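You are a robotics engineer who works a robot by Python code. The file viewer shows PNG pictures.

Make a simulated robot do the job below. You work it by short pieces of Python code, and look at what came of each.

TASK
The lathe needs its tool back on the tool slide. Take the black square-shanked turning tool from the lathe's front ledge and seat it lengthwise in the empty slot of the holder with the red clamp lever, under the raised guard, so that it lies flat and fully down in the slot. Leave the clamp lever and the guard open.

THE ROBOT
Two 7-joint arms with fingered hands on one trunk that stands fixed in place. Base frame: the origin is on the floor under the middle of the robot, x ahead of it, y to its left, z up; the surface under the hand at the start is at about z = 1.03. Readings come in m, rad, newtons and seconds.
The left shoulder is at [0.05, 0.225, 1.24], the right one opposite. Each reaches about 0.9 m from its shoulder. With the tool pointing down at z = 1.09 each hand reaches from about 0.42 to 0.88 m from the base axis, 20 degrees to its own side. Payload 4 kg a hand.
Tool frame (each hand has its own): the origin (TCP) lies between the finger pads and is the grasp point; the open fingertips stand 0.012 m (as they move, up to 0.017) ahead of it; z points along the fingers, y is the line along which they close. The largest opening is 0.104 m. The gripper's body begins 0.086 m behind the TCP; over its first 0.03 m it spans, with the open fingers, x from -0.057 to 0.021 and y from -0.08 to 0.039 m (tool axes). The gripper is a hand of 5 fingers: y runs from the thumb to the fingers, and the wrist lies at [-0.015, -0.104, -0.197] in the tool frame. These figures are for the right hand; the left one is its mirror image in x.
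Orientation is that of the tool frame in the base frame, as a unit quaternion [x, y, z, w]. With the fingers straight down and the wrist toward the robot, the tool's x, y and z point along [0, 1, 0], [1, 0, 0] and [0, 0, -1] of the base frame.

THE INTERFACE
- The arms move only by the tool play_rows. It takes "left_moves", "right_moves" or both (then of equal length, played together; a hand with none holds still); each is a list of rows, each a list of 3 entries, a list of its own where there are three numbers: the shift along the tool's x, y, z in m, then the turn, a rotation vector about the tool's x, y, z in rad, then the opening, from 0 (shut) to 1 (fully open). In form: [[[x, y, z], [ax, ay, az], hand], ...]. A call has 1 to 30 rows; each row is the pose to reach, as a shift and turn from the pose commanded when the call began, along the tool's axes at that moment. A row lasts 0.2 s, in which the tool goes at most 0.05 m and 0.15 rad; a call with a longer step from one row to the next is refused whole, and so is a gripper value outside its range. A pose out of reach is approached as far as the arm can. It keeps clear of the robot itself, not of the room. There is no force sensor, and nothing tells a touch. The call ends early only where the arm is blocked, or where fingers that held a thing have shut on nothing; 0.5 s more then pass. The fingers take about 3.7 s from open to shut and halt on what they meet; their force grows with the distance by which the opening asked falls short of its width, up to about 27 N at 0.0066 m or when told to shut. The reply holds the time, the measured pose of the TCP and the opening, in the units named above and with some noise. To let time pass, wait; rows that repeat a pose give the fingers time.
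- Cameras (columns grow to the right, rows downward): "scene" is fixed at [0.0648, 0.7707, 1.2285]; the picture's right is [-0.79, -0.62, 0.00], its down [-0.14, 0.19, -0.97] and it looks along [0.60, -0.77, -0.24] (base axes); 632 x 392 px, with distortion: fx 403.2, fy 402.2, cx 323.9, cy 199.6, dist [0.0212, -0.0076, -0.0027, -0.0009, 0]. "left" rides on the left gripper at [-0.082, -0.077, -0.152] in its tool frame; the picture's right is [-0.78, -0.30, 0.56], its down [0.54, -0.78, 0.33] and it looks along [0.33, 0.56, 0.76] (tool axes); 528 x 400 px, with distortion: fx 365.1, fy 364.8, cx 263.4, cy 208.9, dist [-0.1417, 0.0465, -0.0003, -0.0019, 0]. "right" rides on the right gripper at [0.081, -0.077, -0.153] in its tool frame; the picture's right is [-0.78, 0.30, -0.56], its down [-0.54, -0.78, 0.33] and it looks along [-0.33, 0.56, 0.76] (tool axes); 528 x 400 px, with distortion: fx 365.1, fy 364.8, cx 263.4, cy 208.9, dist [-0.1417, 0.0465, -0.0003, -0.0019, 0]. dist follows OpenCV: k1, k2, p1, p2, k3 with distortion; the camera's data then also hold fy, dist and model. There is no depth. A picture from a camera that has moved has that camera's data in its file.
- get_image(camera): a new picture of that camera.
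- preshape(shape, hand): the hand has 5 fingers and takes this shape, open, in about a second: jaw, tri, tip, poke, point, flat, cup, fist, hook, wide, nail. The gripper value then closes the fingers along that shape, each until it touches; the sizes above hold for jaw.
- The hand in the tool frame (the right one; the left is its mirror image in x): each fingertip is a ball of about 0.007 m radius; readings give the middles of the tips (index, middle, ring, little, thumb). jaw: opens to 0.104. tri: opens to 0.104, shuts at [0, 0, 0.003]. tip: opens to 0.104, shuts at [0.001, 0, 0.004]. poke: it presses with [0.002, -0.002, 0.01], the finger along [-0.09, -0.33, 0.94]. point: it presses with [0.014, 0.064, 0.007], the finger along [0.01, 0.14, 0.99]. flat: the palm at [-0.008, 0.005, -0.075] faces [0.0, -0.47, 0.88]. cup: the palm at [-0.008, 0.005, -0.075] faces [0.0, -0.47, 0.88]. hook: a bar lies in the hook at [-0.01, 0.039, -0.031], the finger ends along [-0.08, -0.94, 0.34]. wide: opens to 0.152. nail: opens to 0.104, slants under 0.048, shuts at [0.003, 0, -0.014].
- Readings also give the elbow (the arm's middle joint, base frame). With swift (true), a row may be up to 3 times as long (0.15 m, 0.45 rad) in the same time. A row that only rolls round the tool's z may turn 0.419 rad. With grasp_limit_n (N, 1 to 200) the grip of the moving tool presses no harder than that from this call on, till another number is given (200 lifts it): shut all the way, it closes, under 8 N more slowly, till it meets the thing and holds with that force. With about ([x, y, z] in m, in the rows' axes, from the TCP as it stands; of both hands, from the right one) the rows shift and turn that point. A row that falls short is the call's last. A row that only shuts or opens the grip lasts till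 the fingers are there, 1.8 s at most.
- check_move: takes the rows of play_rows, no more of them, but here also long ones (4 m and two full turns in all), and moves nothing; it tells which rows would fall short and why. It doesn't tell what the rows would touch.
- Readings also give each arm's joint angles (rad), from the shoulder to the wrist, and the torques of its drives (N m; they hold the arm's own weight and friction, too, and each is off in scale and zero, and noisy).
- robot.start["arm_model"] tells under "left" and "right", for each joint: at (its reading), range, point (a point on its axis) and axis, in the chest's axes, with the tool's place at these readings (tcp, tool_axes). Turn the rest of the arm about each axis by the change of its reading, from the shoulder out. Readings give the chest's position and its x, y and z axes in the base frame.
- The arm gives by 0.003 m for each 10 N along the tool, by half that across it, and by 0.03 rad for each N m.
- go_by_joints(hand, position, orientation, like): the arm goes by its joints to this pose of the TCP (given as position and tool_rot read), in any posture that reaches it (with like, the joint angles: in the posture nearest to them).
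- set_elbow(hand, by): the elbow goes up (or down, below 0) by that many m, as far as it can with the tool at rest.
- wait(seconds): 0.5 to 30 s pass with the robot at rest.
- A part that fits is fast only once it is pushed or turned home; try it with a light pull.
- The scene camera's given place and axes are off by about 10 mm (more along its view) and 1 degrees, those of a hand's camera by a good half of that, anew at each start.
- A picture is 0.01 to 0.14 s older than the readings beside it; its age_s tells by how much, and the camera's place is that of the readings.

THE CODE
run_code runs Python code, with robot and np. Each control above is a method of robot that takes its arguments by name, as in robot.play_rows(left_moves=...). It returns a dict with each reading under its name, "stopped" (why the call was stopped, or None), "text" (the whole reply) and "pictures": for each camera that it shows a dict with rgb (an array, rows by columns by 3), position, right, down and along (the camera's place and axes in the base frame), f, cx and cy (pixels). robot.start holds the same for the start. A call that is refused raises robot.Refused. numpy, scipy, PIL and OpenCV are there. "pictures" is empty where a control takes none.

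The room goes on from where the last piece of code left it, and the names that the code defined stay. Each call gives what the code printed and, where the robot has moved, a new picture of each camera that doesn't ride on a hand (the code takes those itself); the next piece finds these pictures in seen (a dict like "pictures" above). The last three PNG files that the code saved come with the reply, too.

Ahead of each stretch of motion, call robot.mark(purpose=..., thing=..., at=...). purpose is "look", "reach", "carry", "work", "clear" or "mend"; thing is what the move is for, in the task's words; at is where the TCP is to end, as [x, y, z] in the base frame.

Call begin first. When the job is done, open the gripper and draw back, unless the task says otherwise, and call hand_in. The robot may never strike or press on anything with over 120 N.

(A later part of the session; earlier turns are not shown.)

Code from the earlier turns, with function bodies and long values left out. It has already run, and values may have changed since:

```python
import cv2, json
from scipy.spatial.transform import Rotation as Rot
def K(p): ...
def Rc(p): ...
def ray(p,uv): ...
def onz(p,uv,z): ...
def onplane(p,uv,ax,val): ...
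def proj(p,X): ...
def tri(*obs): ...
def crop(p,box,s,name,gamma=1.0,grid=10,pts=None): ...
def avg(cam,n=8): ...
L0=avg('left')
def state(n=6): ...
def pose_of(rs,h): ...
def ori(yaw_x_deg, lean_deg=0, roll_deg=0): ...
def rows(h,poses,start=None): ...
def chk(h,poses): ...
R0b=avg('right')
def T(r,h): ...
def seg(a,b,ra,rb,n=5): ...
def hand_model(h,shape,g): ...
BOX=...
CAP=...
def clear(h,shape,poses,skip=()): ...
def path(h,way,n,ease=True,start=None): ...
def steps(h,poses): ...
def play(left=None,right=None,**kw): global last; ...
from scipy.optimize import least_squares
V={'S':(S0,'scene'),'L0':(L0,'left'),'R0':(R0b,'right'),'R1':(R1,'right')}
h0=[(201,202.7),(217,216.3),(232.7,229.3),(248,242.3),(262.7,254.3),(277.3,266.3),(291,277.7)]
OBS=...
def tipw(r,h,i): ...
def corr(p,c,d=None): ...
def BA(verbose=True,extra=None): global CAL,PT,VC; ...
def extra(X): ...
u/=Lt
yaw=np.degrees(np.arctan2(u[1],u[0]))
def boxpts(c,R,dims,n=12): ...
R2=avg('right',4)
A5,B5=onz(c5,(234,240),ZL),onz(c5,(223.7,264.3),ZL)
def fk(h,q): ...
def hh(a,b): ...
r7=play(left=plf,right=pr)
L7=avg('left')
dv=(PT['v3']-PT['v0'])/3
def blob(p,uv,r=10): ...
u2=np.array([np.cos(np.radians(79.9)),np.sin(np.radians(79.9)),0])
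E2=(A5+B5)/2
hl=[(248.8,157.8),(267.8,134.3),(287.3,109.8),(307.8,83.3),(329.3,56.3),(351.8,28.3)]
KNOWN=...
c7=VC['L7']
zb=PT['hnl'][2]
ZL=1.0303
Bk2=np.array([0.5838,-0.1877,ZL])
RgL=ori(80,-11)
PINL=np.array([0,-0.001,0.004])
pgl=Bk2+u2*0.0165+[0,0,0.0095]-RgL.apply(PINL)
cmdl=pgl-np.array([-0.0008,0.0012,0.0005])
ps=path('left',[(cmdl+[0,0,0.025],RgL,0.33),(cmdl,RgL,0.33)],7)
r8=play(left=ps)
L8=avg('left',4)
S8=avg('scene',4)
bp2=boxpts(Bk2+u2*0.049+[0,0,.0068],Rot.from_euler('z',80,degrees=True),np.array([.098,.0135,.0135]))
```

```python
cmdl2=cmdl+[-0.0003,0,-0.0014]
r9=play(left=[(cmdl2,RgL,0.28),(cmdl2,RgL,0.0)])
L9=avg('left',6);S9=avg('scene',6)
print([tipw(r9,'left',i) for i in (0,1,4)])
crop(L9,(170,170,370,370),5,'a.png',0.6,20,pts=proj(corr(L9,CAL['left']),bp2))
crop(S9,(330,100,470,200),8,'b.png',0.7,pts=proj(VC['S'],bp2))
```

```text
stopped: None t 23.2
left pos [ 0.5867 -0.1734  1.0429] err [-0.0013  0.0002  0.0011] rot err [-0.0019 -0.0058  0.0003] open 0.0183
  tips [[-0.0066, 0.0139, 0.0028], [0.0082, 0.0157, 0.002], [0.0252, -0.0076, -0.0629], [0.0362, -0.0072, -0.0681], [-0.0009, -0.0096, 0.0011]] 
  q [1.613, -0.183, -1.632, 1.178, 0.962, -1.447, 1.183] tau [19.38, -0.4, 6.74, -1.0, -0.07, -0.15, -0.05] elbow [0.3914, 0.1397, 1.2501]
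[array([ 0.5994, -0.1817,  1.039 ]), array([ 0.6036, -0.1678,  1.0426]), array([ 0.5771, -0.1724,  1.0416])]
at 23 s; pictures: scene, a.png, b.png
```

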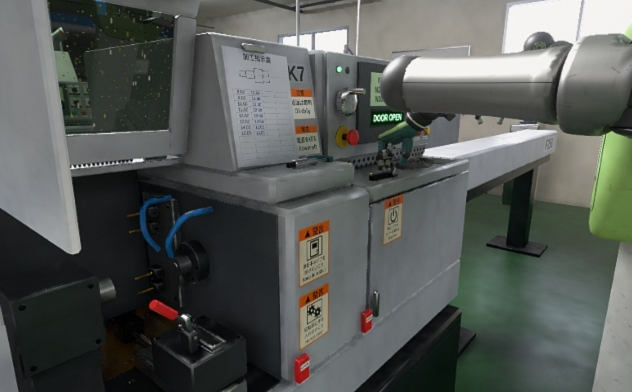

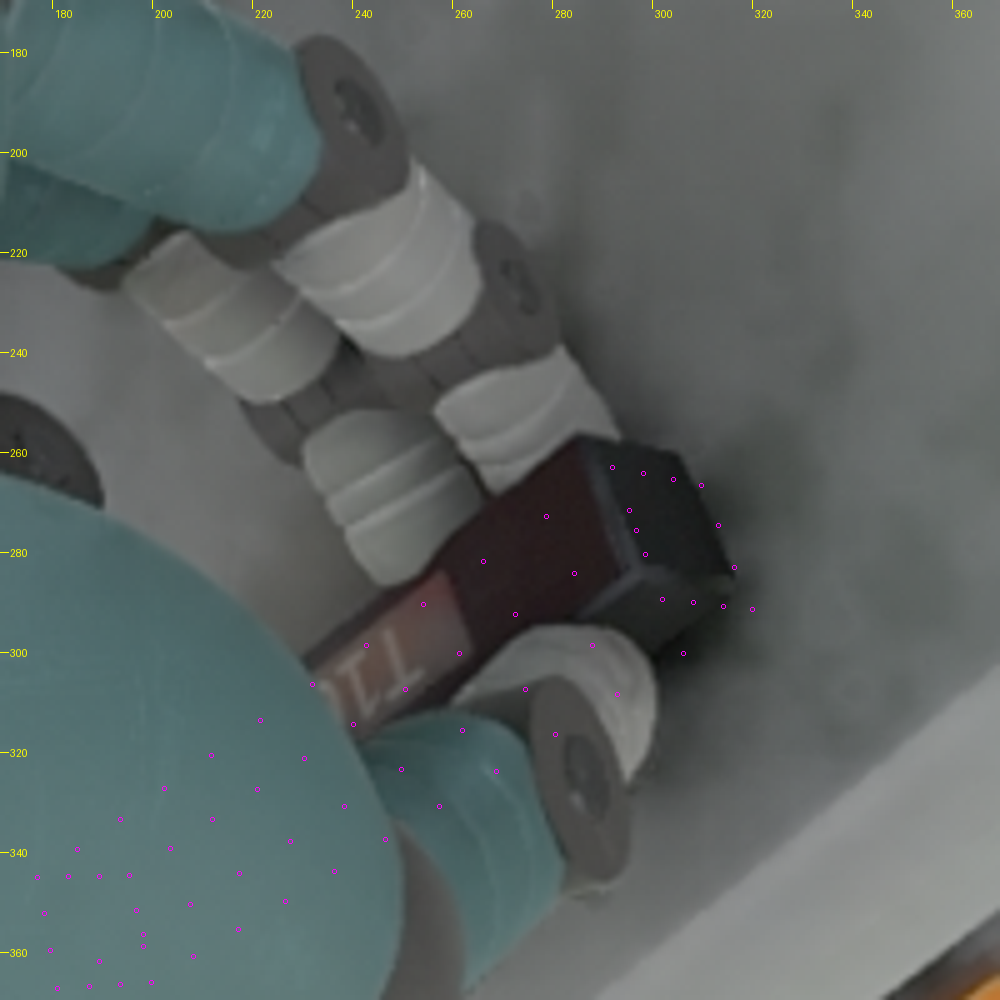

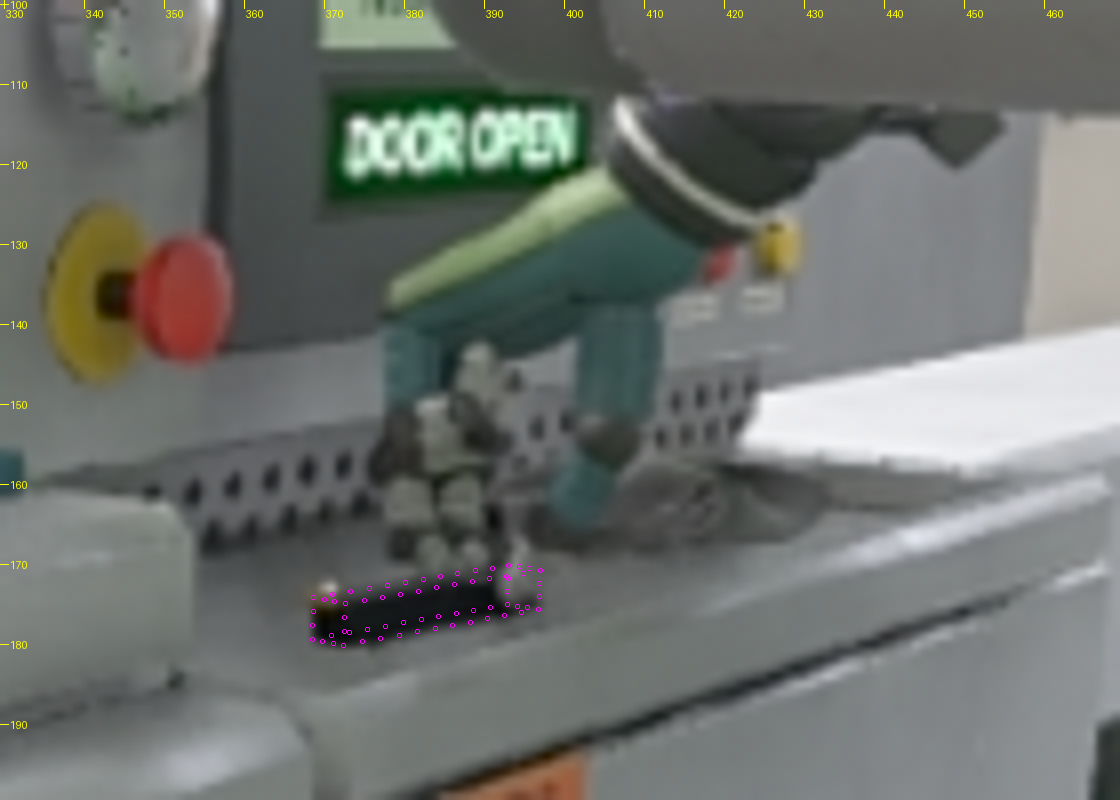

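```python
robot.mark(purpose='carry',thing='black turning tool',at=[0.64,0.388,0.80])
ps=path('left',[(cmdl2+[-0.002,0.003,0.028],RgL,0)],5)
r10=play(left=ps)
L10=avg('left',4);S10=avg('scene',4)
print([tipw(r10,'left',i) for i in (0,1,4)])
crop(L10,(170,170,370,370),5,'a.png',0.6,20)
crop(S10,(330,100,470,200),8,'b.png',0.7,pts=proj(VC['S'],bp2+T(r10,'left')[0]-T(r9,'left')[0]))
```

```text
stopped: None t 24.7
left pos [ 0.584  -0.1699  1.071 ] err [-0.002   0.0007  0.0012] rot err [-0.003  -0.0015  0.0007] open 0.0172
  tips [[-0.0066, 0.0139, 0.0028], [0.007, 0.0135, 0.0019], [0.0249, -0.0046, -0.0651], [0.0372, -0.005, -0.0707], [-0.0009, -0.0096, 0.0011]] 
  q [1.649, -0.173, -1.592, 1.196, 0.988, -1.485, 1.162] tau [23.33, -0.11, 8.85, -1.96, -0.74, 0.26, -0.05] elbow [0.3905, 0.1463, 1.2635]
[array([ 0.5967, -0.1782,  1.067 ]), array([ 0.5985, -0.1651,  1.0705]), array([ 0.5744, -0.1689,  1.0697])]
at 25 s; pictures: scene, a.png, b.png
```

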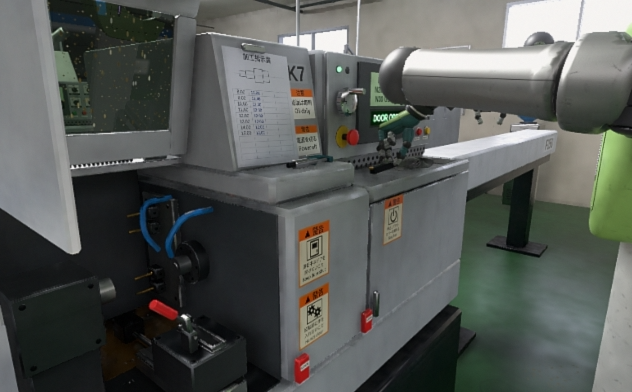

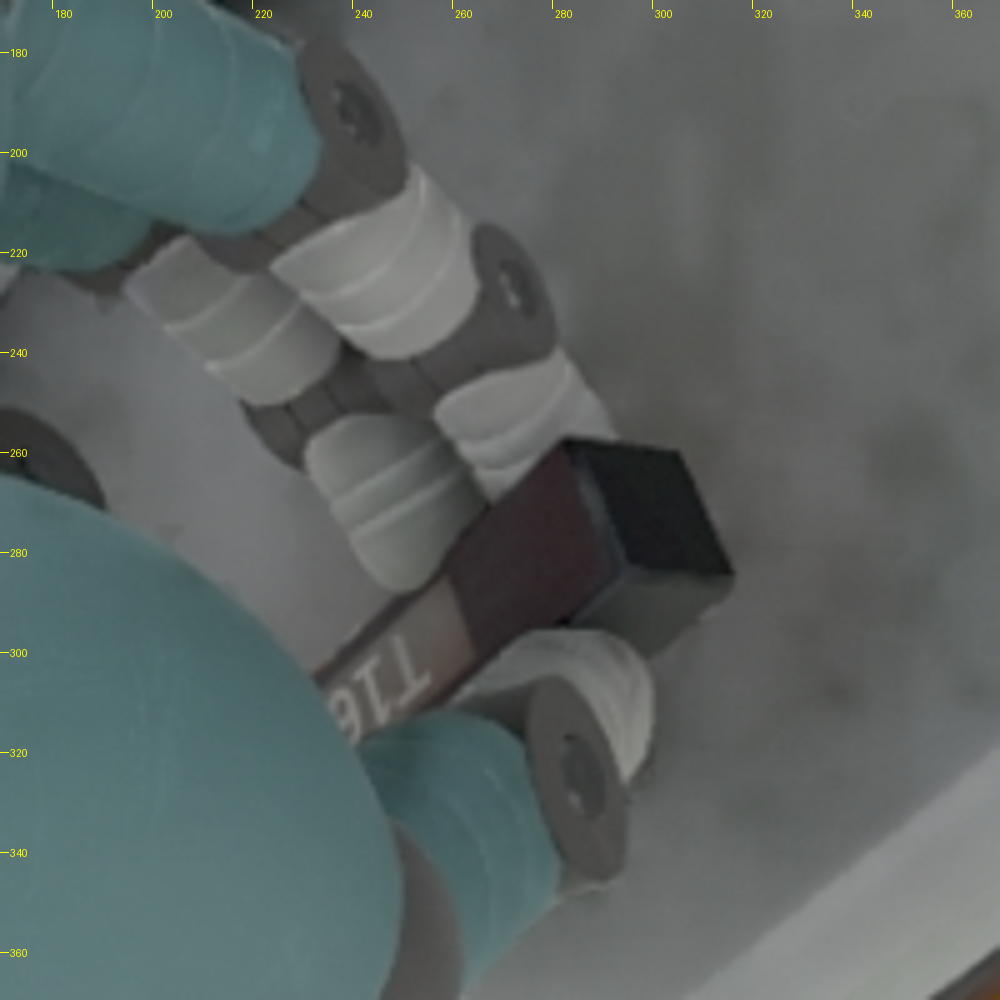

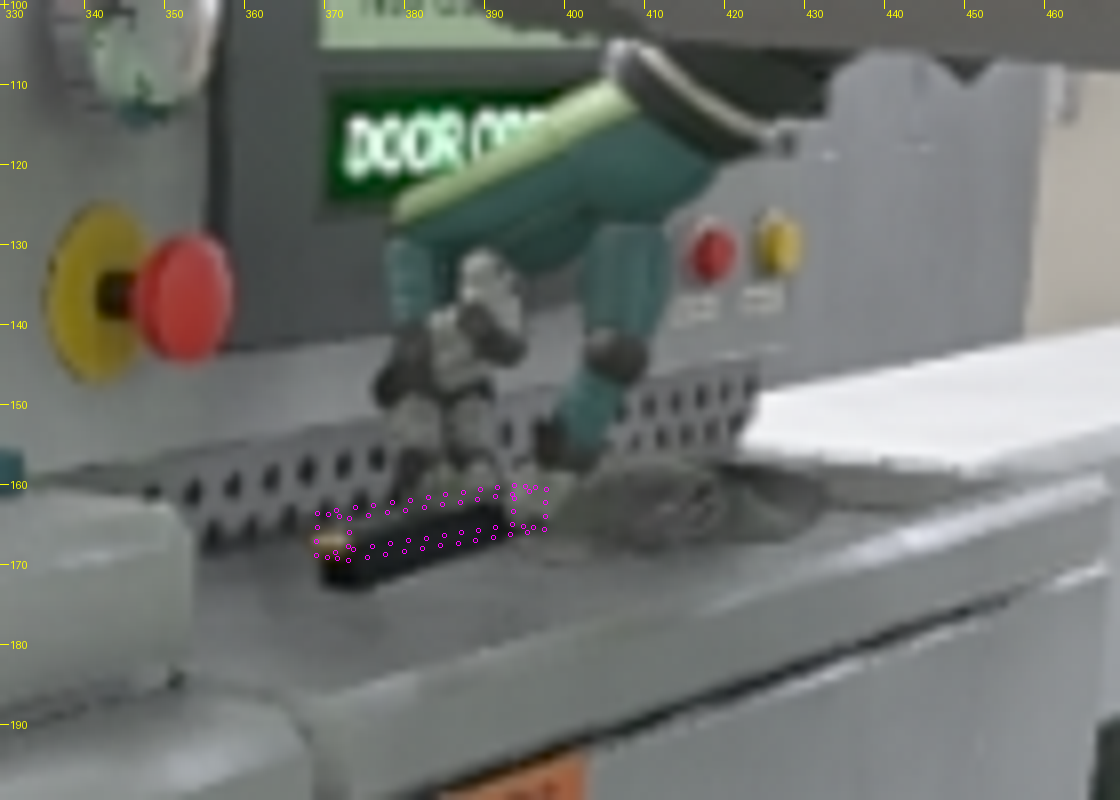

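```python
import time
a=robot.get_image(camera='left'); print(a['taken'],a['text'])
La=avg('left',4); time.sleep(2.0); Lb=avg('left',4); Sb=avg('scene',4)
a=robot.get_image(camera='left'); print(a['taken'],a['text'])
def shift(p,q,box):
    x0,y0,x1,y1=box; t=p['rgb'].mean(2)[y0:y1,x0:x1].astype(np.float32); im=q['rgb'].mean(2)[y0-8:y1+8,x0-8:x1+8].astype(np.float32)
    t=cv2.resize(t,None,fx=5,fy=5,interpolation=cv2.INTER_CUBIC);im=cv2.resize(im,None,fx=5,fy=5,interpolation=cv2.INTER_CUBIC)
    m=cv2.matchTemplate(im,t,cv2.TM_CCOEFF_NORMED);_,v,_,l=cv2.minMaxLoc(m);return np.array(l)/5-8,v
for q in (La,Lb): print(shift(L10,q,(243,295,257,311)),shift(L10,q,(298,255,320,290)))
crop(Lb,(170,170,370,370),5,'a.png',0.6,20)
crop(Sb,(330,100,470,200),8,'b.png',0.7)
```

```text
taken
 taken
(array([0., 0.]), 0.9974292516708374) (array([0., 0.]), 0.9995409250259399)
(array([0., 0.]), 0.9975123405456543) (array([0., 0.]), 0.9995829463005066)
at 25 s; pictures: a.png, b.png
```

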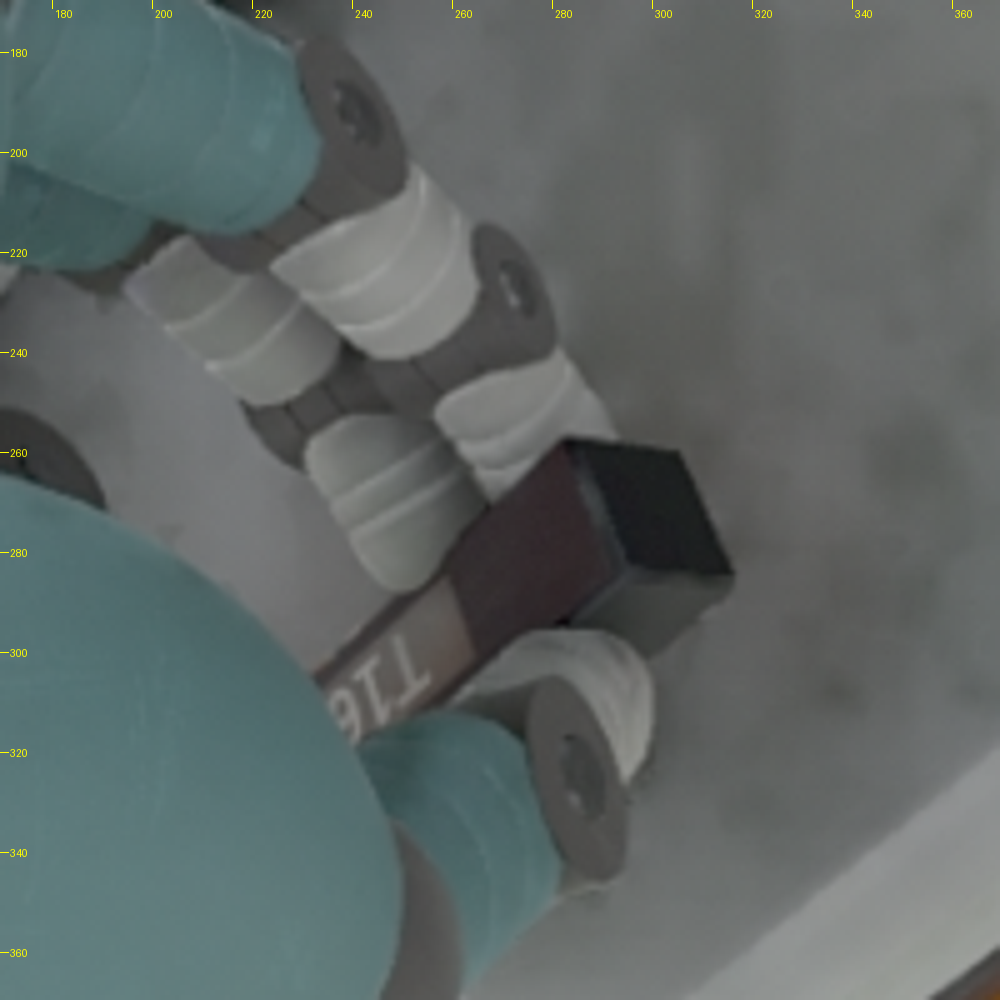

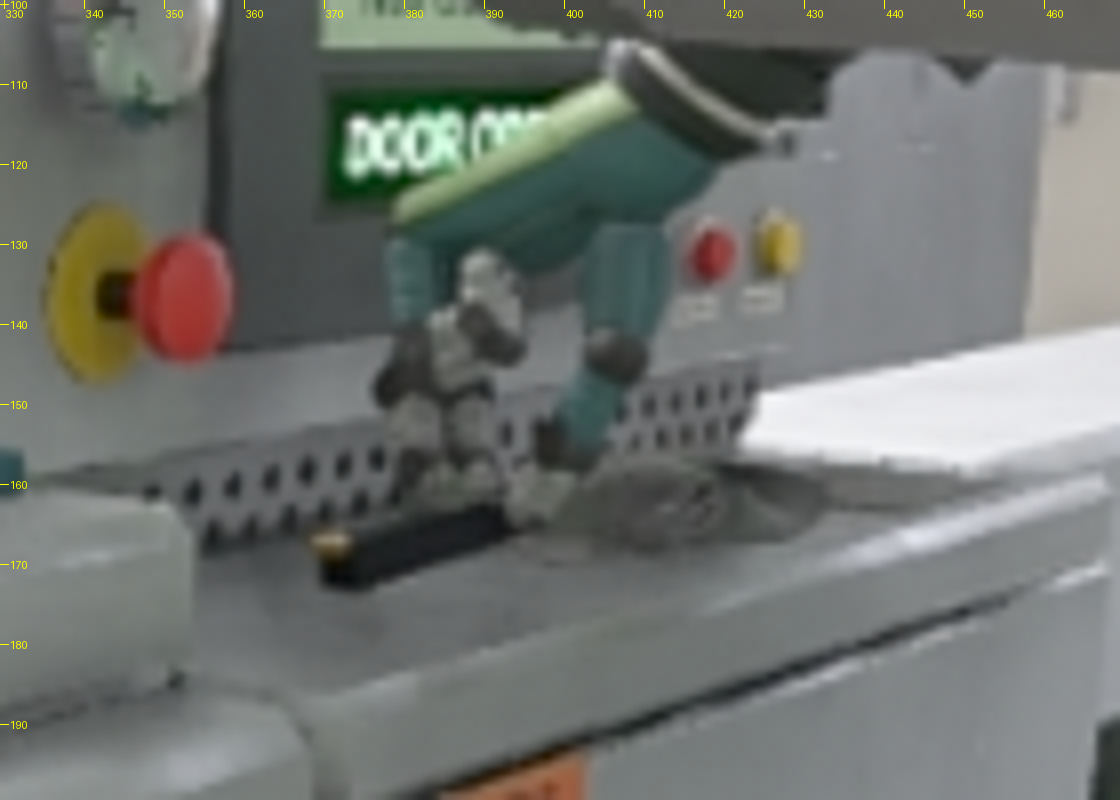

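```python
BOX.update({'block':([.613,.327,.6],[.751,.447,.783]),'post':([.649,.409,.78],[.682,.428,.86])})
CAP['lever']=([.665,.421,.84],[.663,.477,.897],.01)
W=[([0.575,-0.13,1.132],ori(80,-15),0),([0.565,0.10,1.14],ori(65,-17),0),([0.54,0.30,1.11],ori(30,-18),0),([0.56,0.372,0.98],ori(5,-18),0),([0.61,0.376,0.86],ori(0,-18),0)]
full=path('left',W,30); print(clear('left','tri',full),steps('left',full)); chk('left',full)
ps=path('left',W[:1],8)
r11=play(left=ps)
L11=avg('left',4);S11=avg('scene',6)
print(shift(L10,L11,(243,295,257,311)),shift(L10,L11,(298,255,320,290)))
crop(L11,(170,170,370,370),5,'a.png',0.6,20)
crop(S11,(330,100,470,200),8,'b.png',0.7)
```

```text
{'handle': (0.0246, 'palm', 4), 'post': (0.0374, 'thumb', 29), 'headstock': (0.0379, 'index', 21), 'upper': (0.0419, 'index', 8), 'estop': (0.0428, 'ring', 1), 'wheel': (0.0446, 'palm', 3), 'lever': (0.0503, 'thumb', 29), 'microm': (0.051, 'mid', 8), 'guardside': (0.055, 'wrist', 29)} (np.float64(0.037279416221743265), 0.11432468645836885)
every row is in reach
left fingertips at the last pose, as now bent (base frame): [[0.603, 0.363, 0.856], [0.618, 0.364, 0.86], [0.612, 0.382, 0.931], [0.622, 0.382, 0.94], [0.608, 0.388, 0.859]]
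stopped: None t 26.8
left pos [ 0.5733 -0.1287  1.1319] err [-0.0017  0.0013 -0.0001] rot err [-0.0027  0.0001  0.0017] open 0.0168
  tips [[-0.0092, 0.0145, 0.0036], [0.007, 0.0135, 0.0019], [0.0249, -0.0046, -0.0651], [0.0372, -0.005, -0.0707], [-0.0023, -0.0102, 0.0013]] 
  q [1.758, -0.086, -1.548, 1.316, 1.059, -1.607, 1.115] tau [23.59, 1.05, 9.9, -2.48, -0.71, -0.01, -0.09] elbow [0.3897, 0.1745, 1.3054]
(array([ 0.6, -1. ]), 0.9680400490760803) (array([1. , 0.6]), 0.9786500334739685)
at 27 s; pictures: scene, a.png, b.png
```

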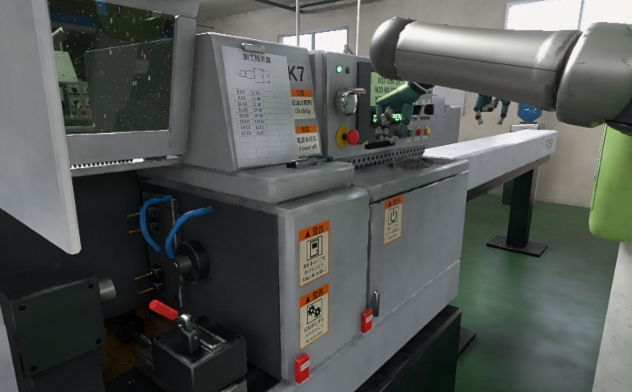

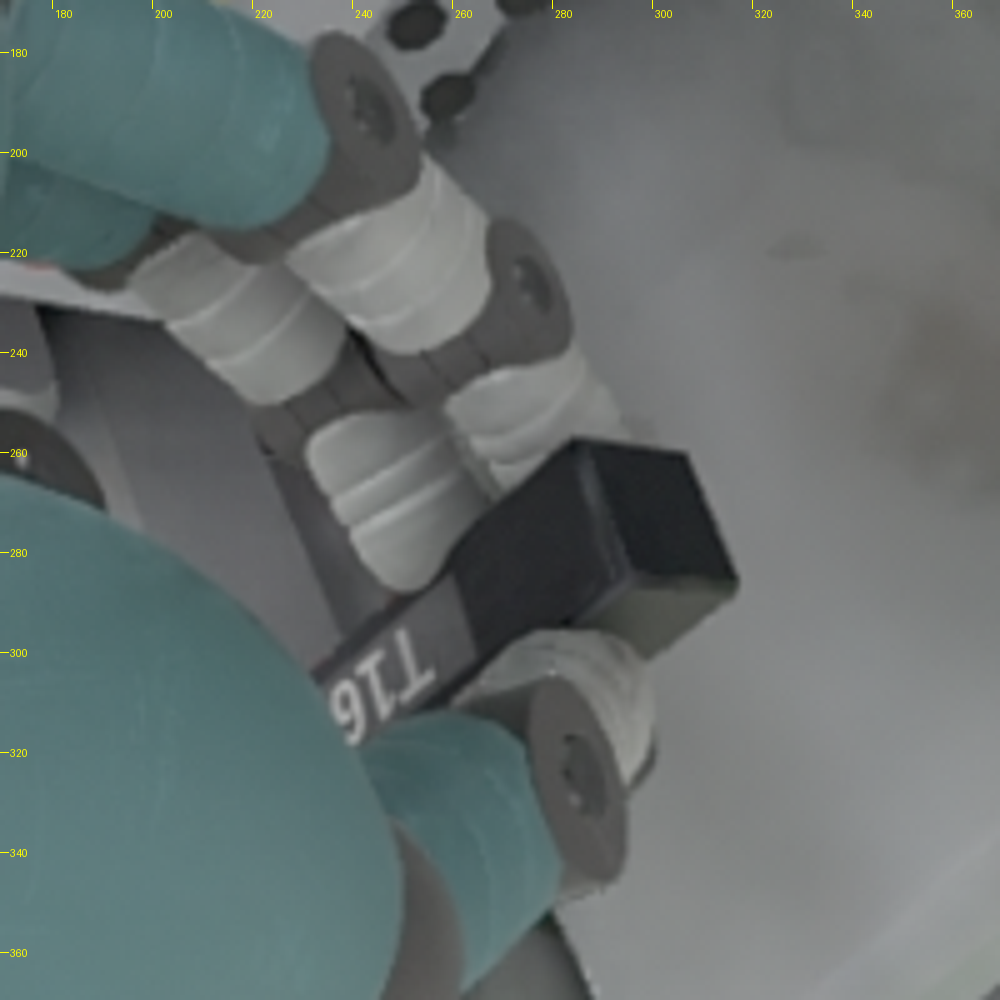

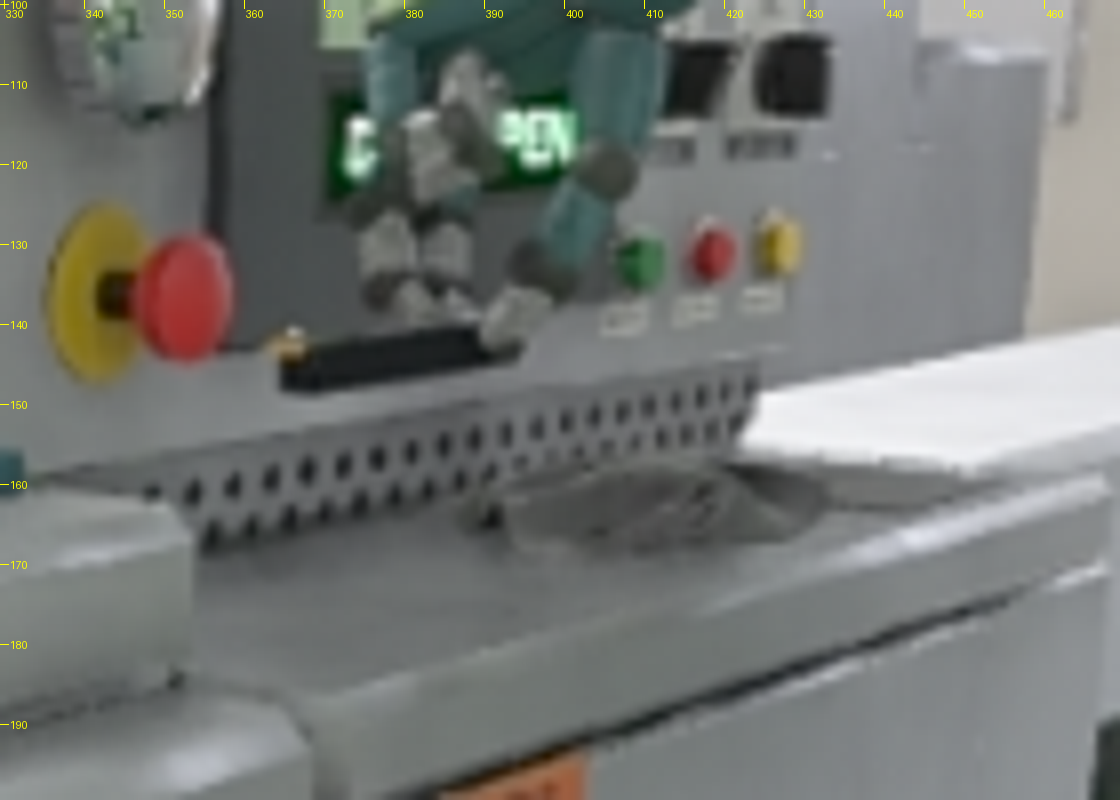

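```python
Ww=0.0138; LT=0.098
E_=(PT['tA']+PT['tB'])/2; Rt0=Rot.from_euler('z',yaw,degrees=True); screw=Rt0.inv().apply(PT['screw']-(E_-u*LT)); print('screw',screw)
c8=corr(L8,CAL['left']); Rt2=Rot.from_euler('z',80,degrees=True)
Bk8=(onz(c8,(310.5,267.7),ZL)+onz(c8,(321.8,294.3),ZL))/2
Tfoot=Rt2.inv().apply(onz(c8,(248.7,302),ZL+Ww)-Bk8); Tr=Rt2.inv().apply(onz(c8,(257.6,311.6),ZL+Ww)-Bk8); print(Bk8,Tfoot,Tr)
M={'tf':[0,-Ww/2,Ww],'bf':[0,-Ww/2,0],'bt':[0,Ww/2,0],'Tf':Tfoot,'Tr':Tr,'screw':screw,'ff':[LT,-Ww/2,0],'ft':[LT,Ww/2,0]}
def fit_tool(obs,r):
    p,R=T(r,'left'); Rn=R*RgL.inv()*Rt2; pn=p+(R*RgL.inv()).apply(Bk2-pgl)
    def f(x):
        Q=Rot.from_rotvec(x[3:])*Rn
        return np.concatenate([proj(c,pn+x[:3]+Q.apply(M[k]))[0]-uv for c,d in obs for k,uv in d.items()]+[x[:3]/0.005,x[3:]/0.3])
    s=least_squares(f,np.zeros(6),x_scale=0.01); Q=Rot.from_rotvec(s.x[3:])*Rn; o=pn+s.x[:3]
    print('world',o,'yaw,pitch,roll',Q.as_euler('ZYX',degrees=True),'| in hand',R.inv().apply(o-p),(Rn.inv()*Q).as_euler('ZYX',degrees=True),'rms',np.sqrt(np.mean(s.fun**2)).round(2))
    return R.inv().apply(o-p),R.inv()*Q
fit_tool([(corr(L9,CAL['left']),{'tf':(285.7,256),'bf':(305.7,260),'bt':(316.5,286),'Tf':(245.5,293.5),'Tr':(254.3,303)}),(VC['S'],{'screw':(370.5,173),'ff':(368.7,179.5)})],r9)
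fit_tool([(corr(L10,CAL['left']),{'tf':(282,256.7),'bf':(305.3,259.3),'bt':(316.3,285),'Tf':(247,296.5),'Tr':(255.3,305.3)}),(VC['S'],{'screw':(371.2,166.3),'ff':(369.5,173)})],r10)
IH=fit_tool([(corr(L11,CAL['left']),{'tf':(284,256.7),'bf':(306.8,259.8),'bt':(317.5,286),'Tf':(247.7,295.7),'Tr':(256,304.5)}),(VC['S'],{'screw':(366.3,141.3),'ff':(364.4,148.3),'bt':(394.5,144.3)})],r11)
print('tips in tool frame',IH[1].inv().apply(np.array(r11['left_fingertips'])[[0,1,4]]-IH[0]))
```

```text
screw [ 0.094  -0.0023  0.0172]
[ 0.5832 -0.1873  1.0303] [ 0.0323 -0.0043  0.0138] [0.0285 0.0026 0.0138]
world [ 0.5857 -0.1897  1.034 ] yaw,pitch,roll [79.5332  3.286   1.1976] | in hand [-0.0177  0.0018  0.0057] [-0.4668  3.2386  1.5474] rms 0.48
world [ 0.5815 -0.1862  1.0622] yaw,pitch,roll [80.4999  8.8861  0.8672] | in hand [-0.0179  0.0004  0.0055] [0.4751 8.7334 0.982 ] rms 0.44
world [ 0.5731 -0.1445  1.1223] yaw,pitch,roll [80.4786  3.8472  2.4981] | in hand [-0.0175  0.0026  0.0053] [0.3855 7.694  2.5429] rms 0.59
tips in tool frame [[ 0.0073 -0.0118  0.0048]
 [ 0.0221 -0.0106  0.0116]
 [ 0.0132  0.013   0.0081]]
at 27 s; pictures: none, as the robot has not moved
```

```python
W=[([0.565,0.10,1.142],ori(65,-17),0),([0.54,0.30,1.115],ori(30,-17),0),([0.56,0.372,0.98],ori(5,-17),0),([0.615,0.380,0.85],ori(0,-17),0)]
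ps=path('left',W,30); print(clear('left','tri',ps),steps('left',ps))
r12=play(left=ps)
L12=avg('left',8);S12=avg('scene',8)
print(shift(L11,L12,(243,295,257,311)),shift(L11,L12,(298,255,320,290)))
crop(L12,(0,0,528,400),2,'a.png',0.6,50)
crop(S12,(130,270,270,392),8,'b.png',0.6)
```

```text
{'handle': (0.0235, 'palm', 0), 'post': (0.0309, 'thumb', 29), 'headstock': (0.0386, 'index', 20), 'lever': (0.0421, 'thumb', 29), 'upper': (0.0427, 'index', 5), 'wheel': (0.0441, 'palm', 0), 'estop': (0.0453, 'mid', 1), 'microm': (0.0508, 'mid', 6), 'guardside': (0.0511, 'wrist', 28), 'block': (0.0545, 'index', 29)} (np.float64(0.03417397514060189), 0.10619179837172009)
stopped: None t 33.3
left pos [0.6136 0.3819 0.8495] err [-0.0014  0.0019 -0.0005] rot err [ 0.0053 -0.0004  0.0048] open 0.0164
  tips [[-0.0092, 0.0145, 0.0036], [0.0081, 0.0141, 0.0021], [0.0249, -0.0046, -0.0651], [0.0372, -0.005, -0.0707], [-0.0023, -0.0102, 0.0013]] 
  q [1.138, 0.925, -1.433, 1.016, 2.19, -1.035, -1.894] tau [20.81, 6.07, 8.98, 1.13, 0.59, 0.38, -0.01] elbow [0.2573, 0.4903, 1.1471]
(array([2.2, 0.6]), 0.9432286620140076) (array([ 0.8, -2. ]), 0.9678214192390442)
at 33 s; pictures: scene, a.png, b.png
```

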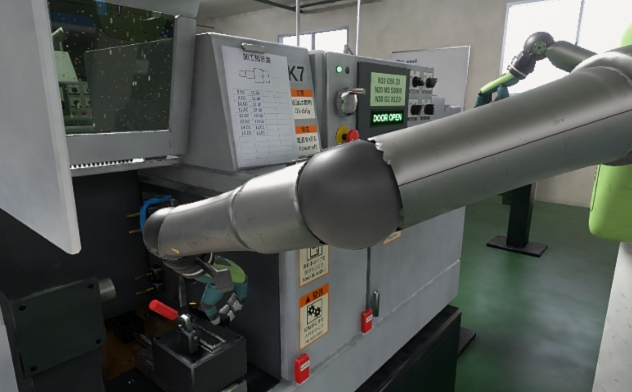

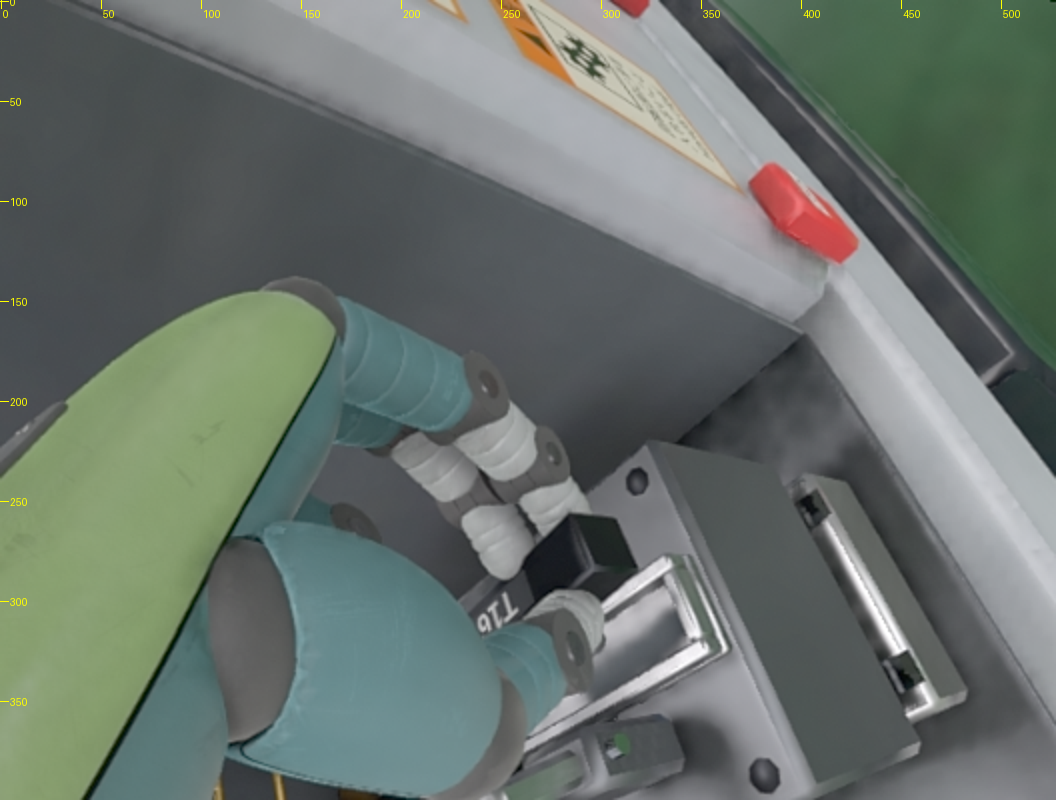

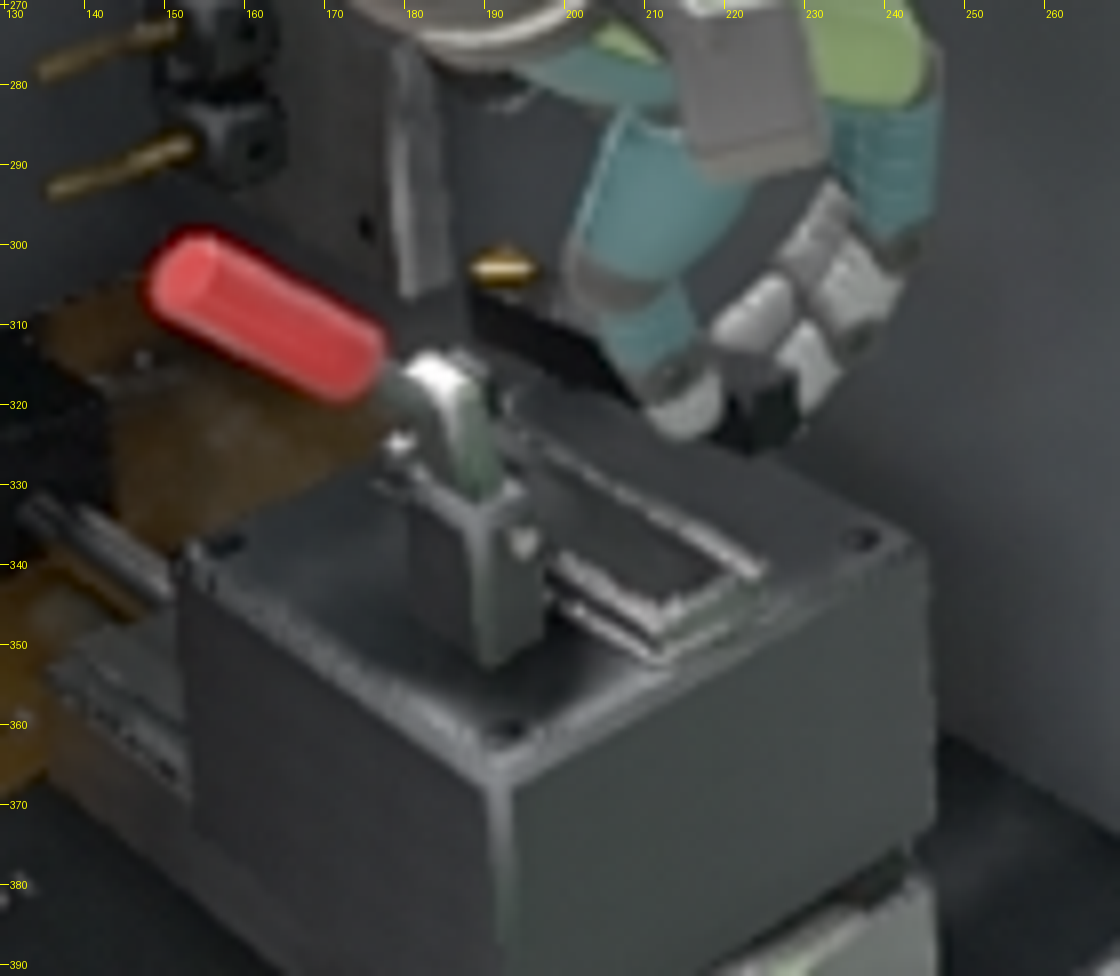

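```python
crop(L12,(260,260,400,400),8,'a.png',0.9)
crop(L12,(225,225,335,325),10,'b.png',0.5)
crop(L0,(280,200,345,275),14,'c.png',0.7,5)
c12=corr(L12,CAL['left'])
print(proj(c12,np.array([PT[k] for k in('hnl','hnr','w1bl','w2br')])))
print(blob(L12,(318,240),12),blob(L12,(382,387),12))
```

```text
[[384.3872 387.8732]
 [320.449  239.4227]
 [235.2996   7.1965]
 [330.983   38.4426]]
(array([318.0977, 240.1429]), array([ 12,  15, 133], dtype=int32)) (array([379.0031, 388.3354]), array([ 20,  24, 322], dtype=int32))
at 33 s; pictures: a.png, b.png, c.png
```

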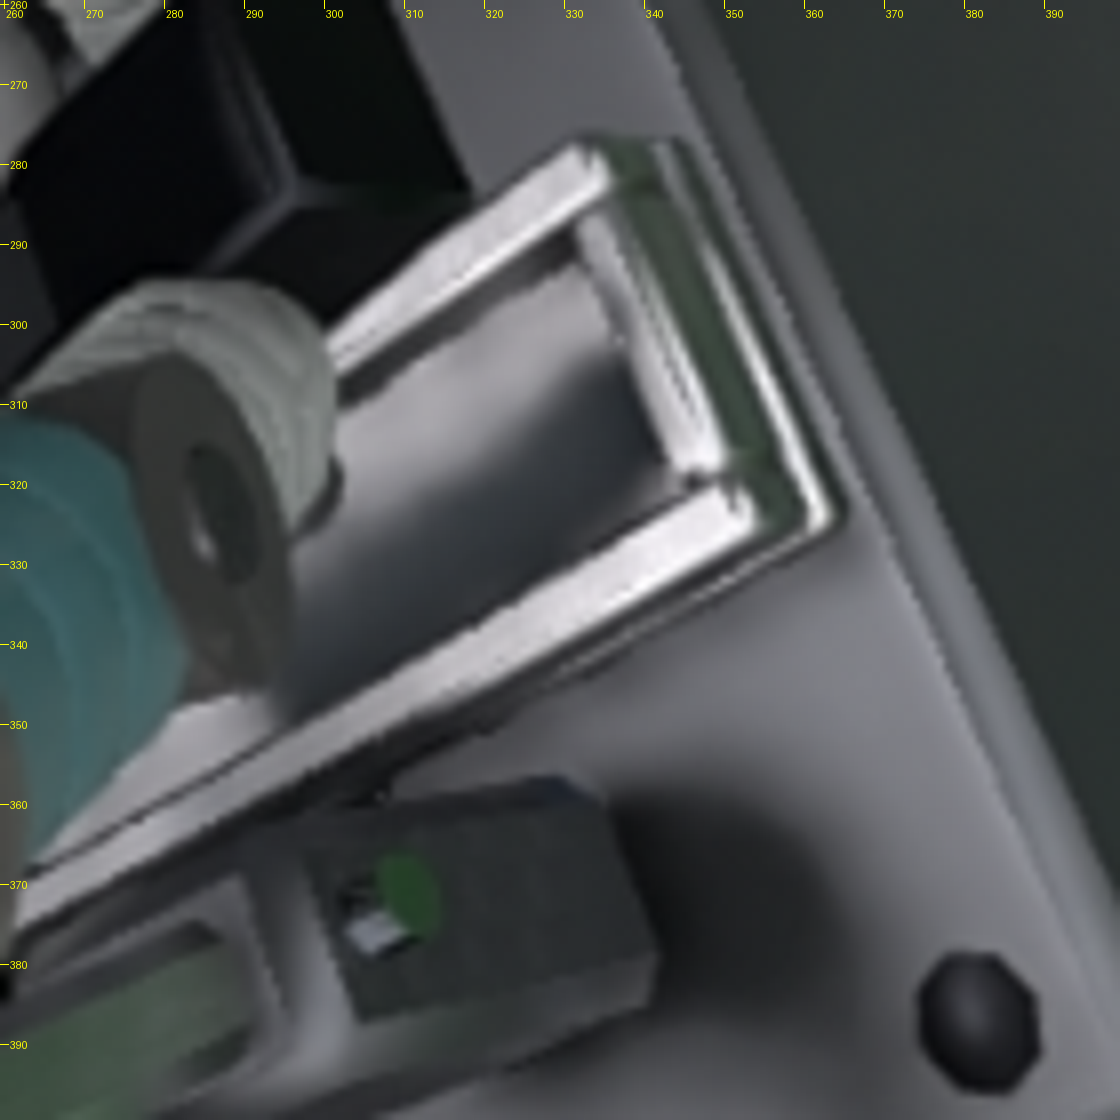

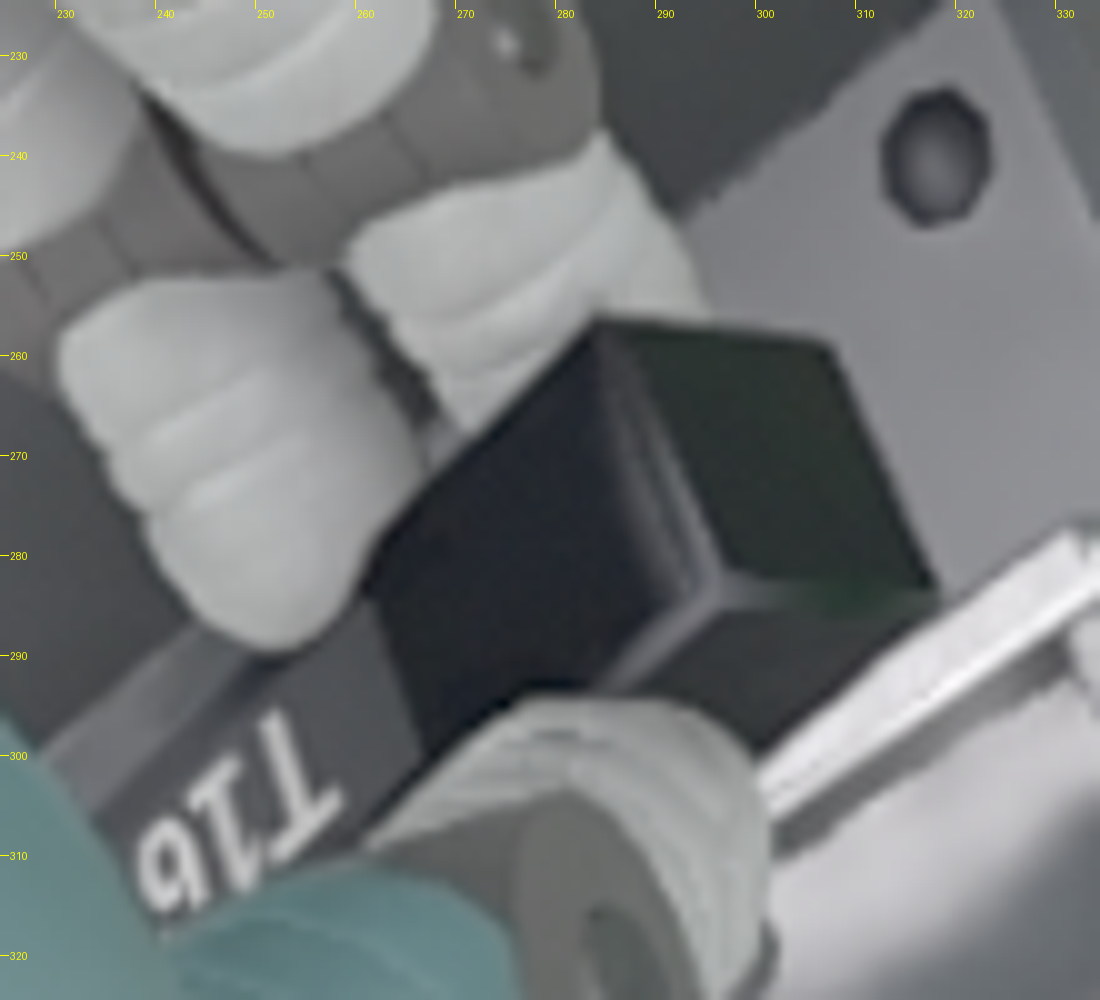

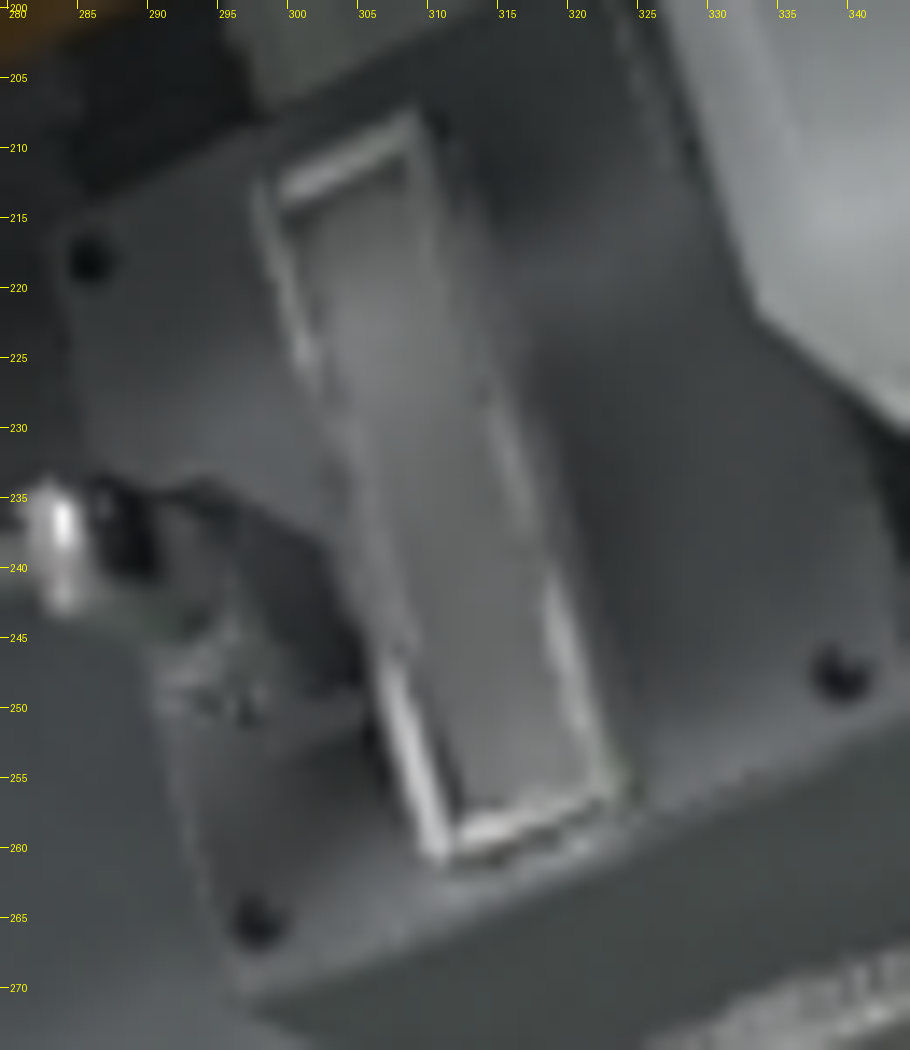

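```python
V['L12']=(L12,'left')
OBS['hnl']['L12']=(381.8,387.3);OBS['hnr']['L12']=(318.1,240.1);OBS['w1bl']['L12']=(233.5,10.5);OBS['w2br']['L12']=(327.5,39)
OBS['snl']={'L12':(355,325.5),'L0':(310.3,261.5),'S':(211,347.7)};OBS['snr']={'L12':(332.7,276.5),'L0':(324,256),'S':(225.5,340.3)}
OBS['pin']={'L12':(310.5,371),'S':(195,337)}
KNOWN+=[('S',tipw(r12,'left',4),(215.5,320),1.5)]
BA(False,extra); print(CAL)
for k in('hnl','hnr','hfl','snl','snr','pin','w1bl','w2br'): print(k,PT[k],{v:round(float(np.linalg.norm(proj(VC[v],PT[k])[0]-uv)),1) for v,uv in OBS[k].items()})
c12=VC['L12']; zt=(PT['snl'][2]+PT['snr'][2])/2; zb=PT['hnl'][2]
print('left wall inner',[onz(c12,uv,zt) for uv in[(348,320),(296,350.5),(262,369.5)]])
print('left wall outer',[onz(c12,uv,zt) for uv in[(353,326.3),(296,356.5),(262,376)]])
print('right wall inner',[onz(c12,uv,zt) for uv in[(334,284),(302,305.3)]])
yr=onz(c12,(302,305.3),zt)[1]
print('floor',[onplane(c12,uv,1,yr) for uv in[(330,292.7),(303,310.3)]])
print('end wall inner',[onz(c12,uv,zt) for uv in[(331,288),(344,318)]])
print('far inner L0',[onz(VC['L0'],uv,zt) for uv in[(300,214.3),(308.3,210.2)]],'near inner',[onz(VC['L0'],uv,zt) for uv in[(312,258.5),(321,254.7)]])
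print('post',[onz(c12,uv,zb) for uv in[(329.5,356.3),(335,360),(342,378.5),(340,385)]])
IH=fit_tool([(c12,{'tf':(283.7,255.7),'bf':(307.5,258.6),'bt':(318.7,283.7),'Tf':(251.7,295.7),'Tr':(258.7,304)}),(VC['S'],{'bt':(223,326.6),'bf':(229.3,323.3),'ft':(188.3,311.3)})],r12)
print('tips in tool frame',IH[1].inv().apply(np.array(r12['left_fingertips'])[[0,1,4]]-IH[0]))
def toolpts(r):
    p,R=T(r,'left'); Q=R*IH[1]; return boxpts(p+R.apply(IH[0])+Q.apply([LT/2,0,Ww/2]),Q,np.array([LT,Ww,Ww]))
crop(S12,(175,290,245,360),14,'b.png',0.45,5,pts=proj(VC['S'],toolpts(r12)))
crop(L12,(225,225,335,325),10,'a.png',0.5,pts=proj(c12,toolpts(r12)))
```

```text
{'scene': array([-0.0033,  0.0057, -0.0058, -0.0007, -0.007 , -0.0062]), 'left': array([-0.0078, -0.0052,  0.0161, -0.0026,  0.0035, -0.0041]), 'right': array([-0.0007,  0.0007, -0.0085,  0.0039, -0.0005, -0.0028])}
hnl [0.6262 0.4343 0.7818] {'S': 0.5, 'L0': 0.0, 'L12': 0.1}
hnr [0.6252 0.3366 0.7817] {'S': 0.2, 'L0': 0.2, 'L12': 0.1}
hfl [0.7422 0.4334 0.7817] {'S': 0.3, 'L0': 0.2}
snl [0.6187 0.4002 0.7928] {'L12': 0.1, 'L0': 0.1, 'S': 0.5}
snr [0.6189 0.3687 0.7928] {'L12': 0.2, 'L0': 0.5, 'S': 0.3}
pin [0.6457 0.4138 0.8104] {'L12': 0.1, 'S': 0.4}
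w1bl [0.5521 0.2385 0.8706] {'S': 0.9, 'L0': 0.3, 'L12': 0.2}
w2br [0.5513 0.1459 0.7297] {'S': 0.8, 'L0': 0.6, 'L12': 0.3}
left wall inner [array([0.6215, 0.3955, 0.7928]), array([0.6676, 0.395 , 0.7928]), array([0.7045, 0.3944, 0.7928])]
left wall outer [array([0.6201, 0.4   , 0.7928]), array([0.6693, 0.3983, 0.7928]), array([0.7065, 0.3984, 0.7928])]
right wall inner [array([0.6203, 0.373 , 0.7928]), array([0.6495, 0.3722, 0.7928])]
floor [array([0.6325, 0.3722, 0.783 ]), array([0.6571, 0.3722, 0.7847])]
end wall inner [array([0.6235, 0.3739, 0.7928]), array([0.6235, 0.3933, 0.7928])]
far inner L0 [array([0.7282, 0.3934, 0.7928]), array([0.7281, 0.3725, 0.7928])] near inner [array([0.6233, 0.3948, 0.7928]), array([0.623 , 0.374 , 0.7928])]
post [array([0.6527, 0.4059, 0.7818]), array([0.6497, 0.4095, 0.7818]), array([0.6499, 0.421 , 0.7818]), array([0.6532, 0.4238, 0.7818])]
world [0.5988 0.3789 0.8365] yaw,pitch,roll [2.8573 2.8395 5.0036] | in hand [-0.018   0.003   0.0081] [2.5924 8.8698 4.9697] rms 0.72
tips in tool frame [[ 0.0062 -0.0111  0.0081]
 [ 0.022  -0.0109  0.0154]
 [ 0.013   0.0136  0.0106]]
at 33 s; pictures: b.png, a.png
```

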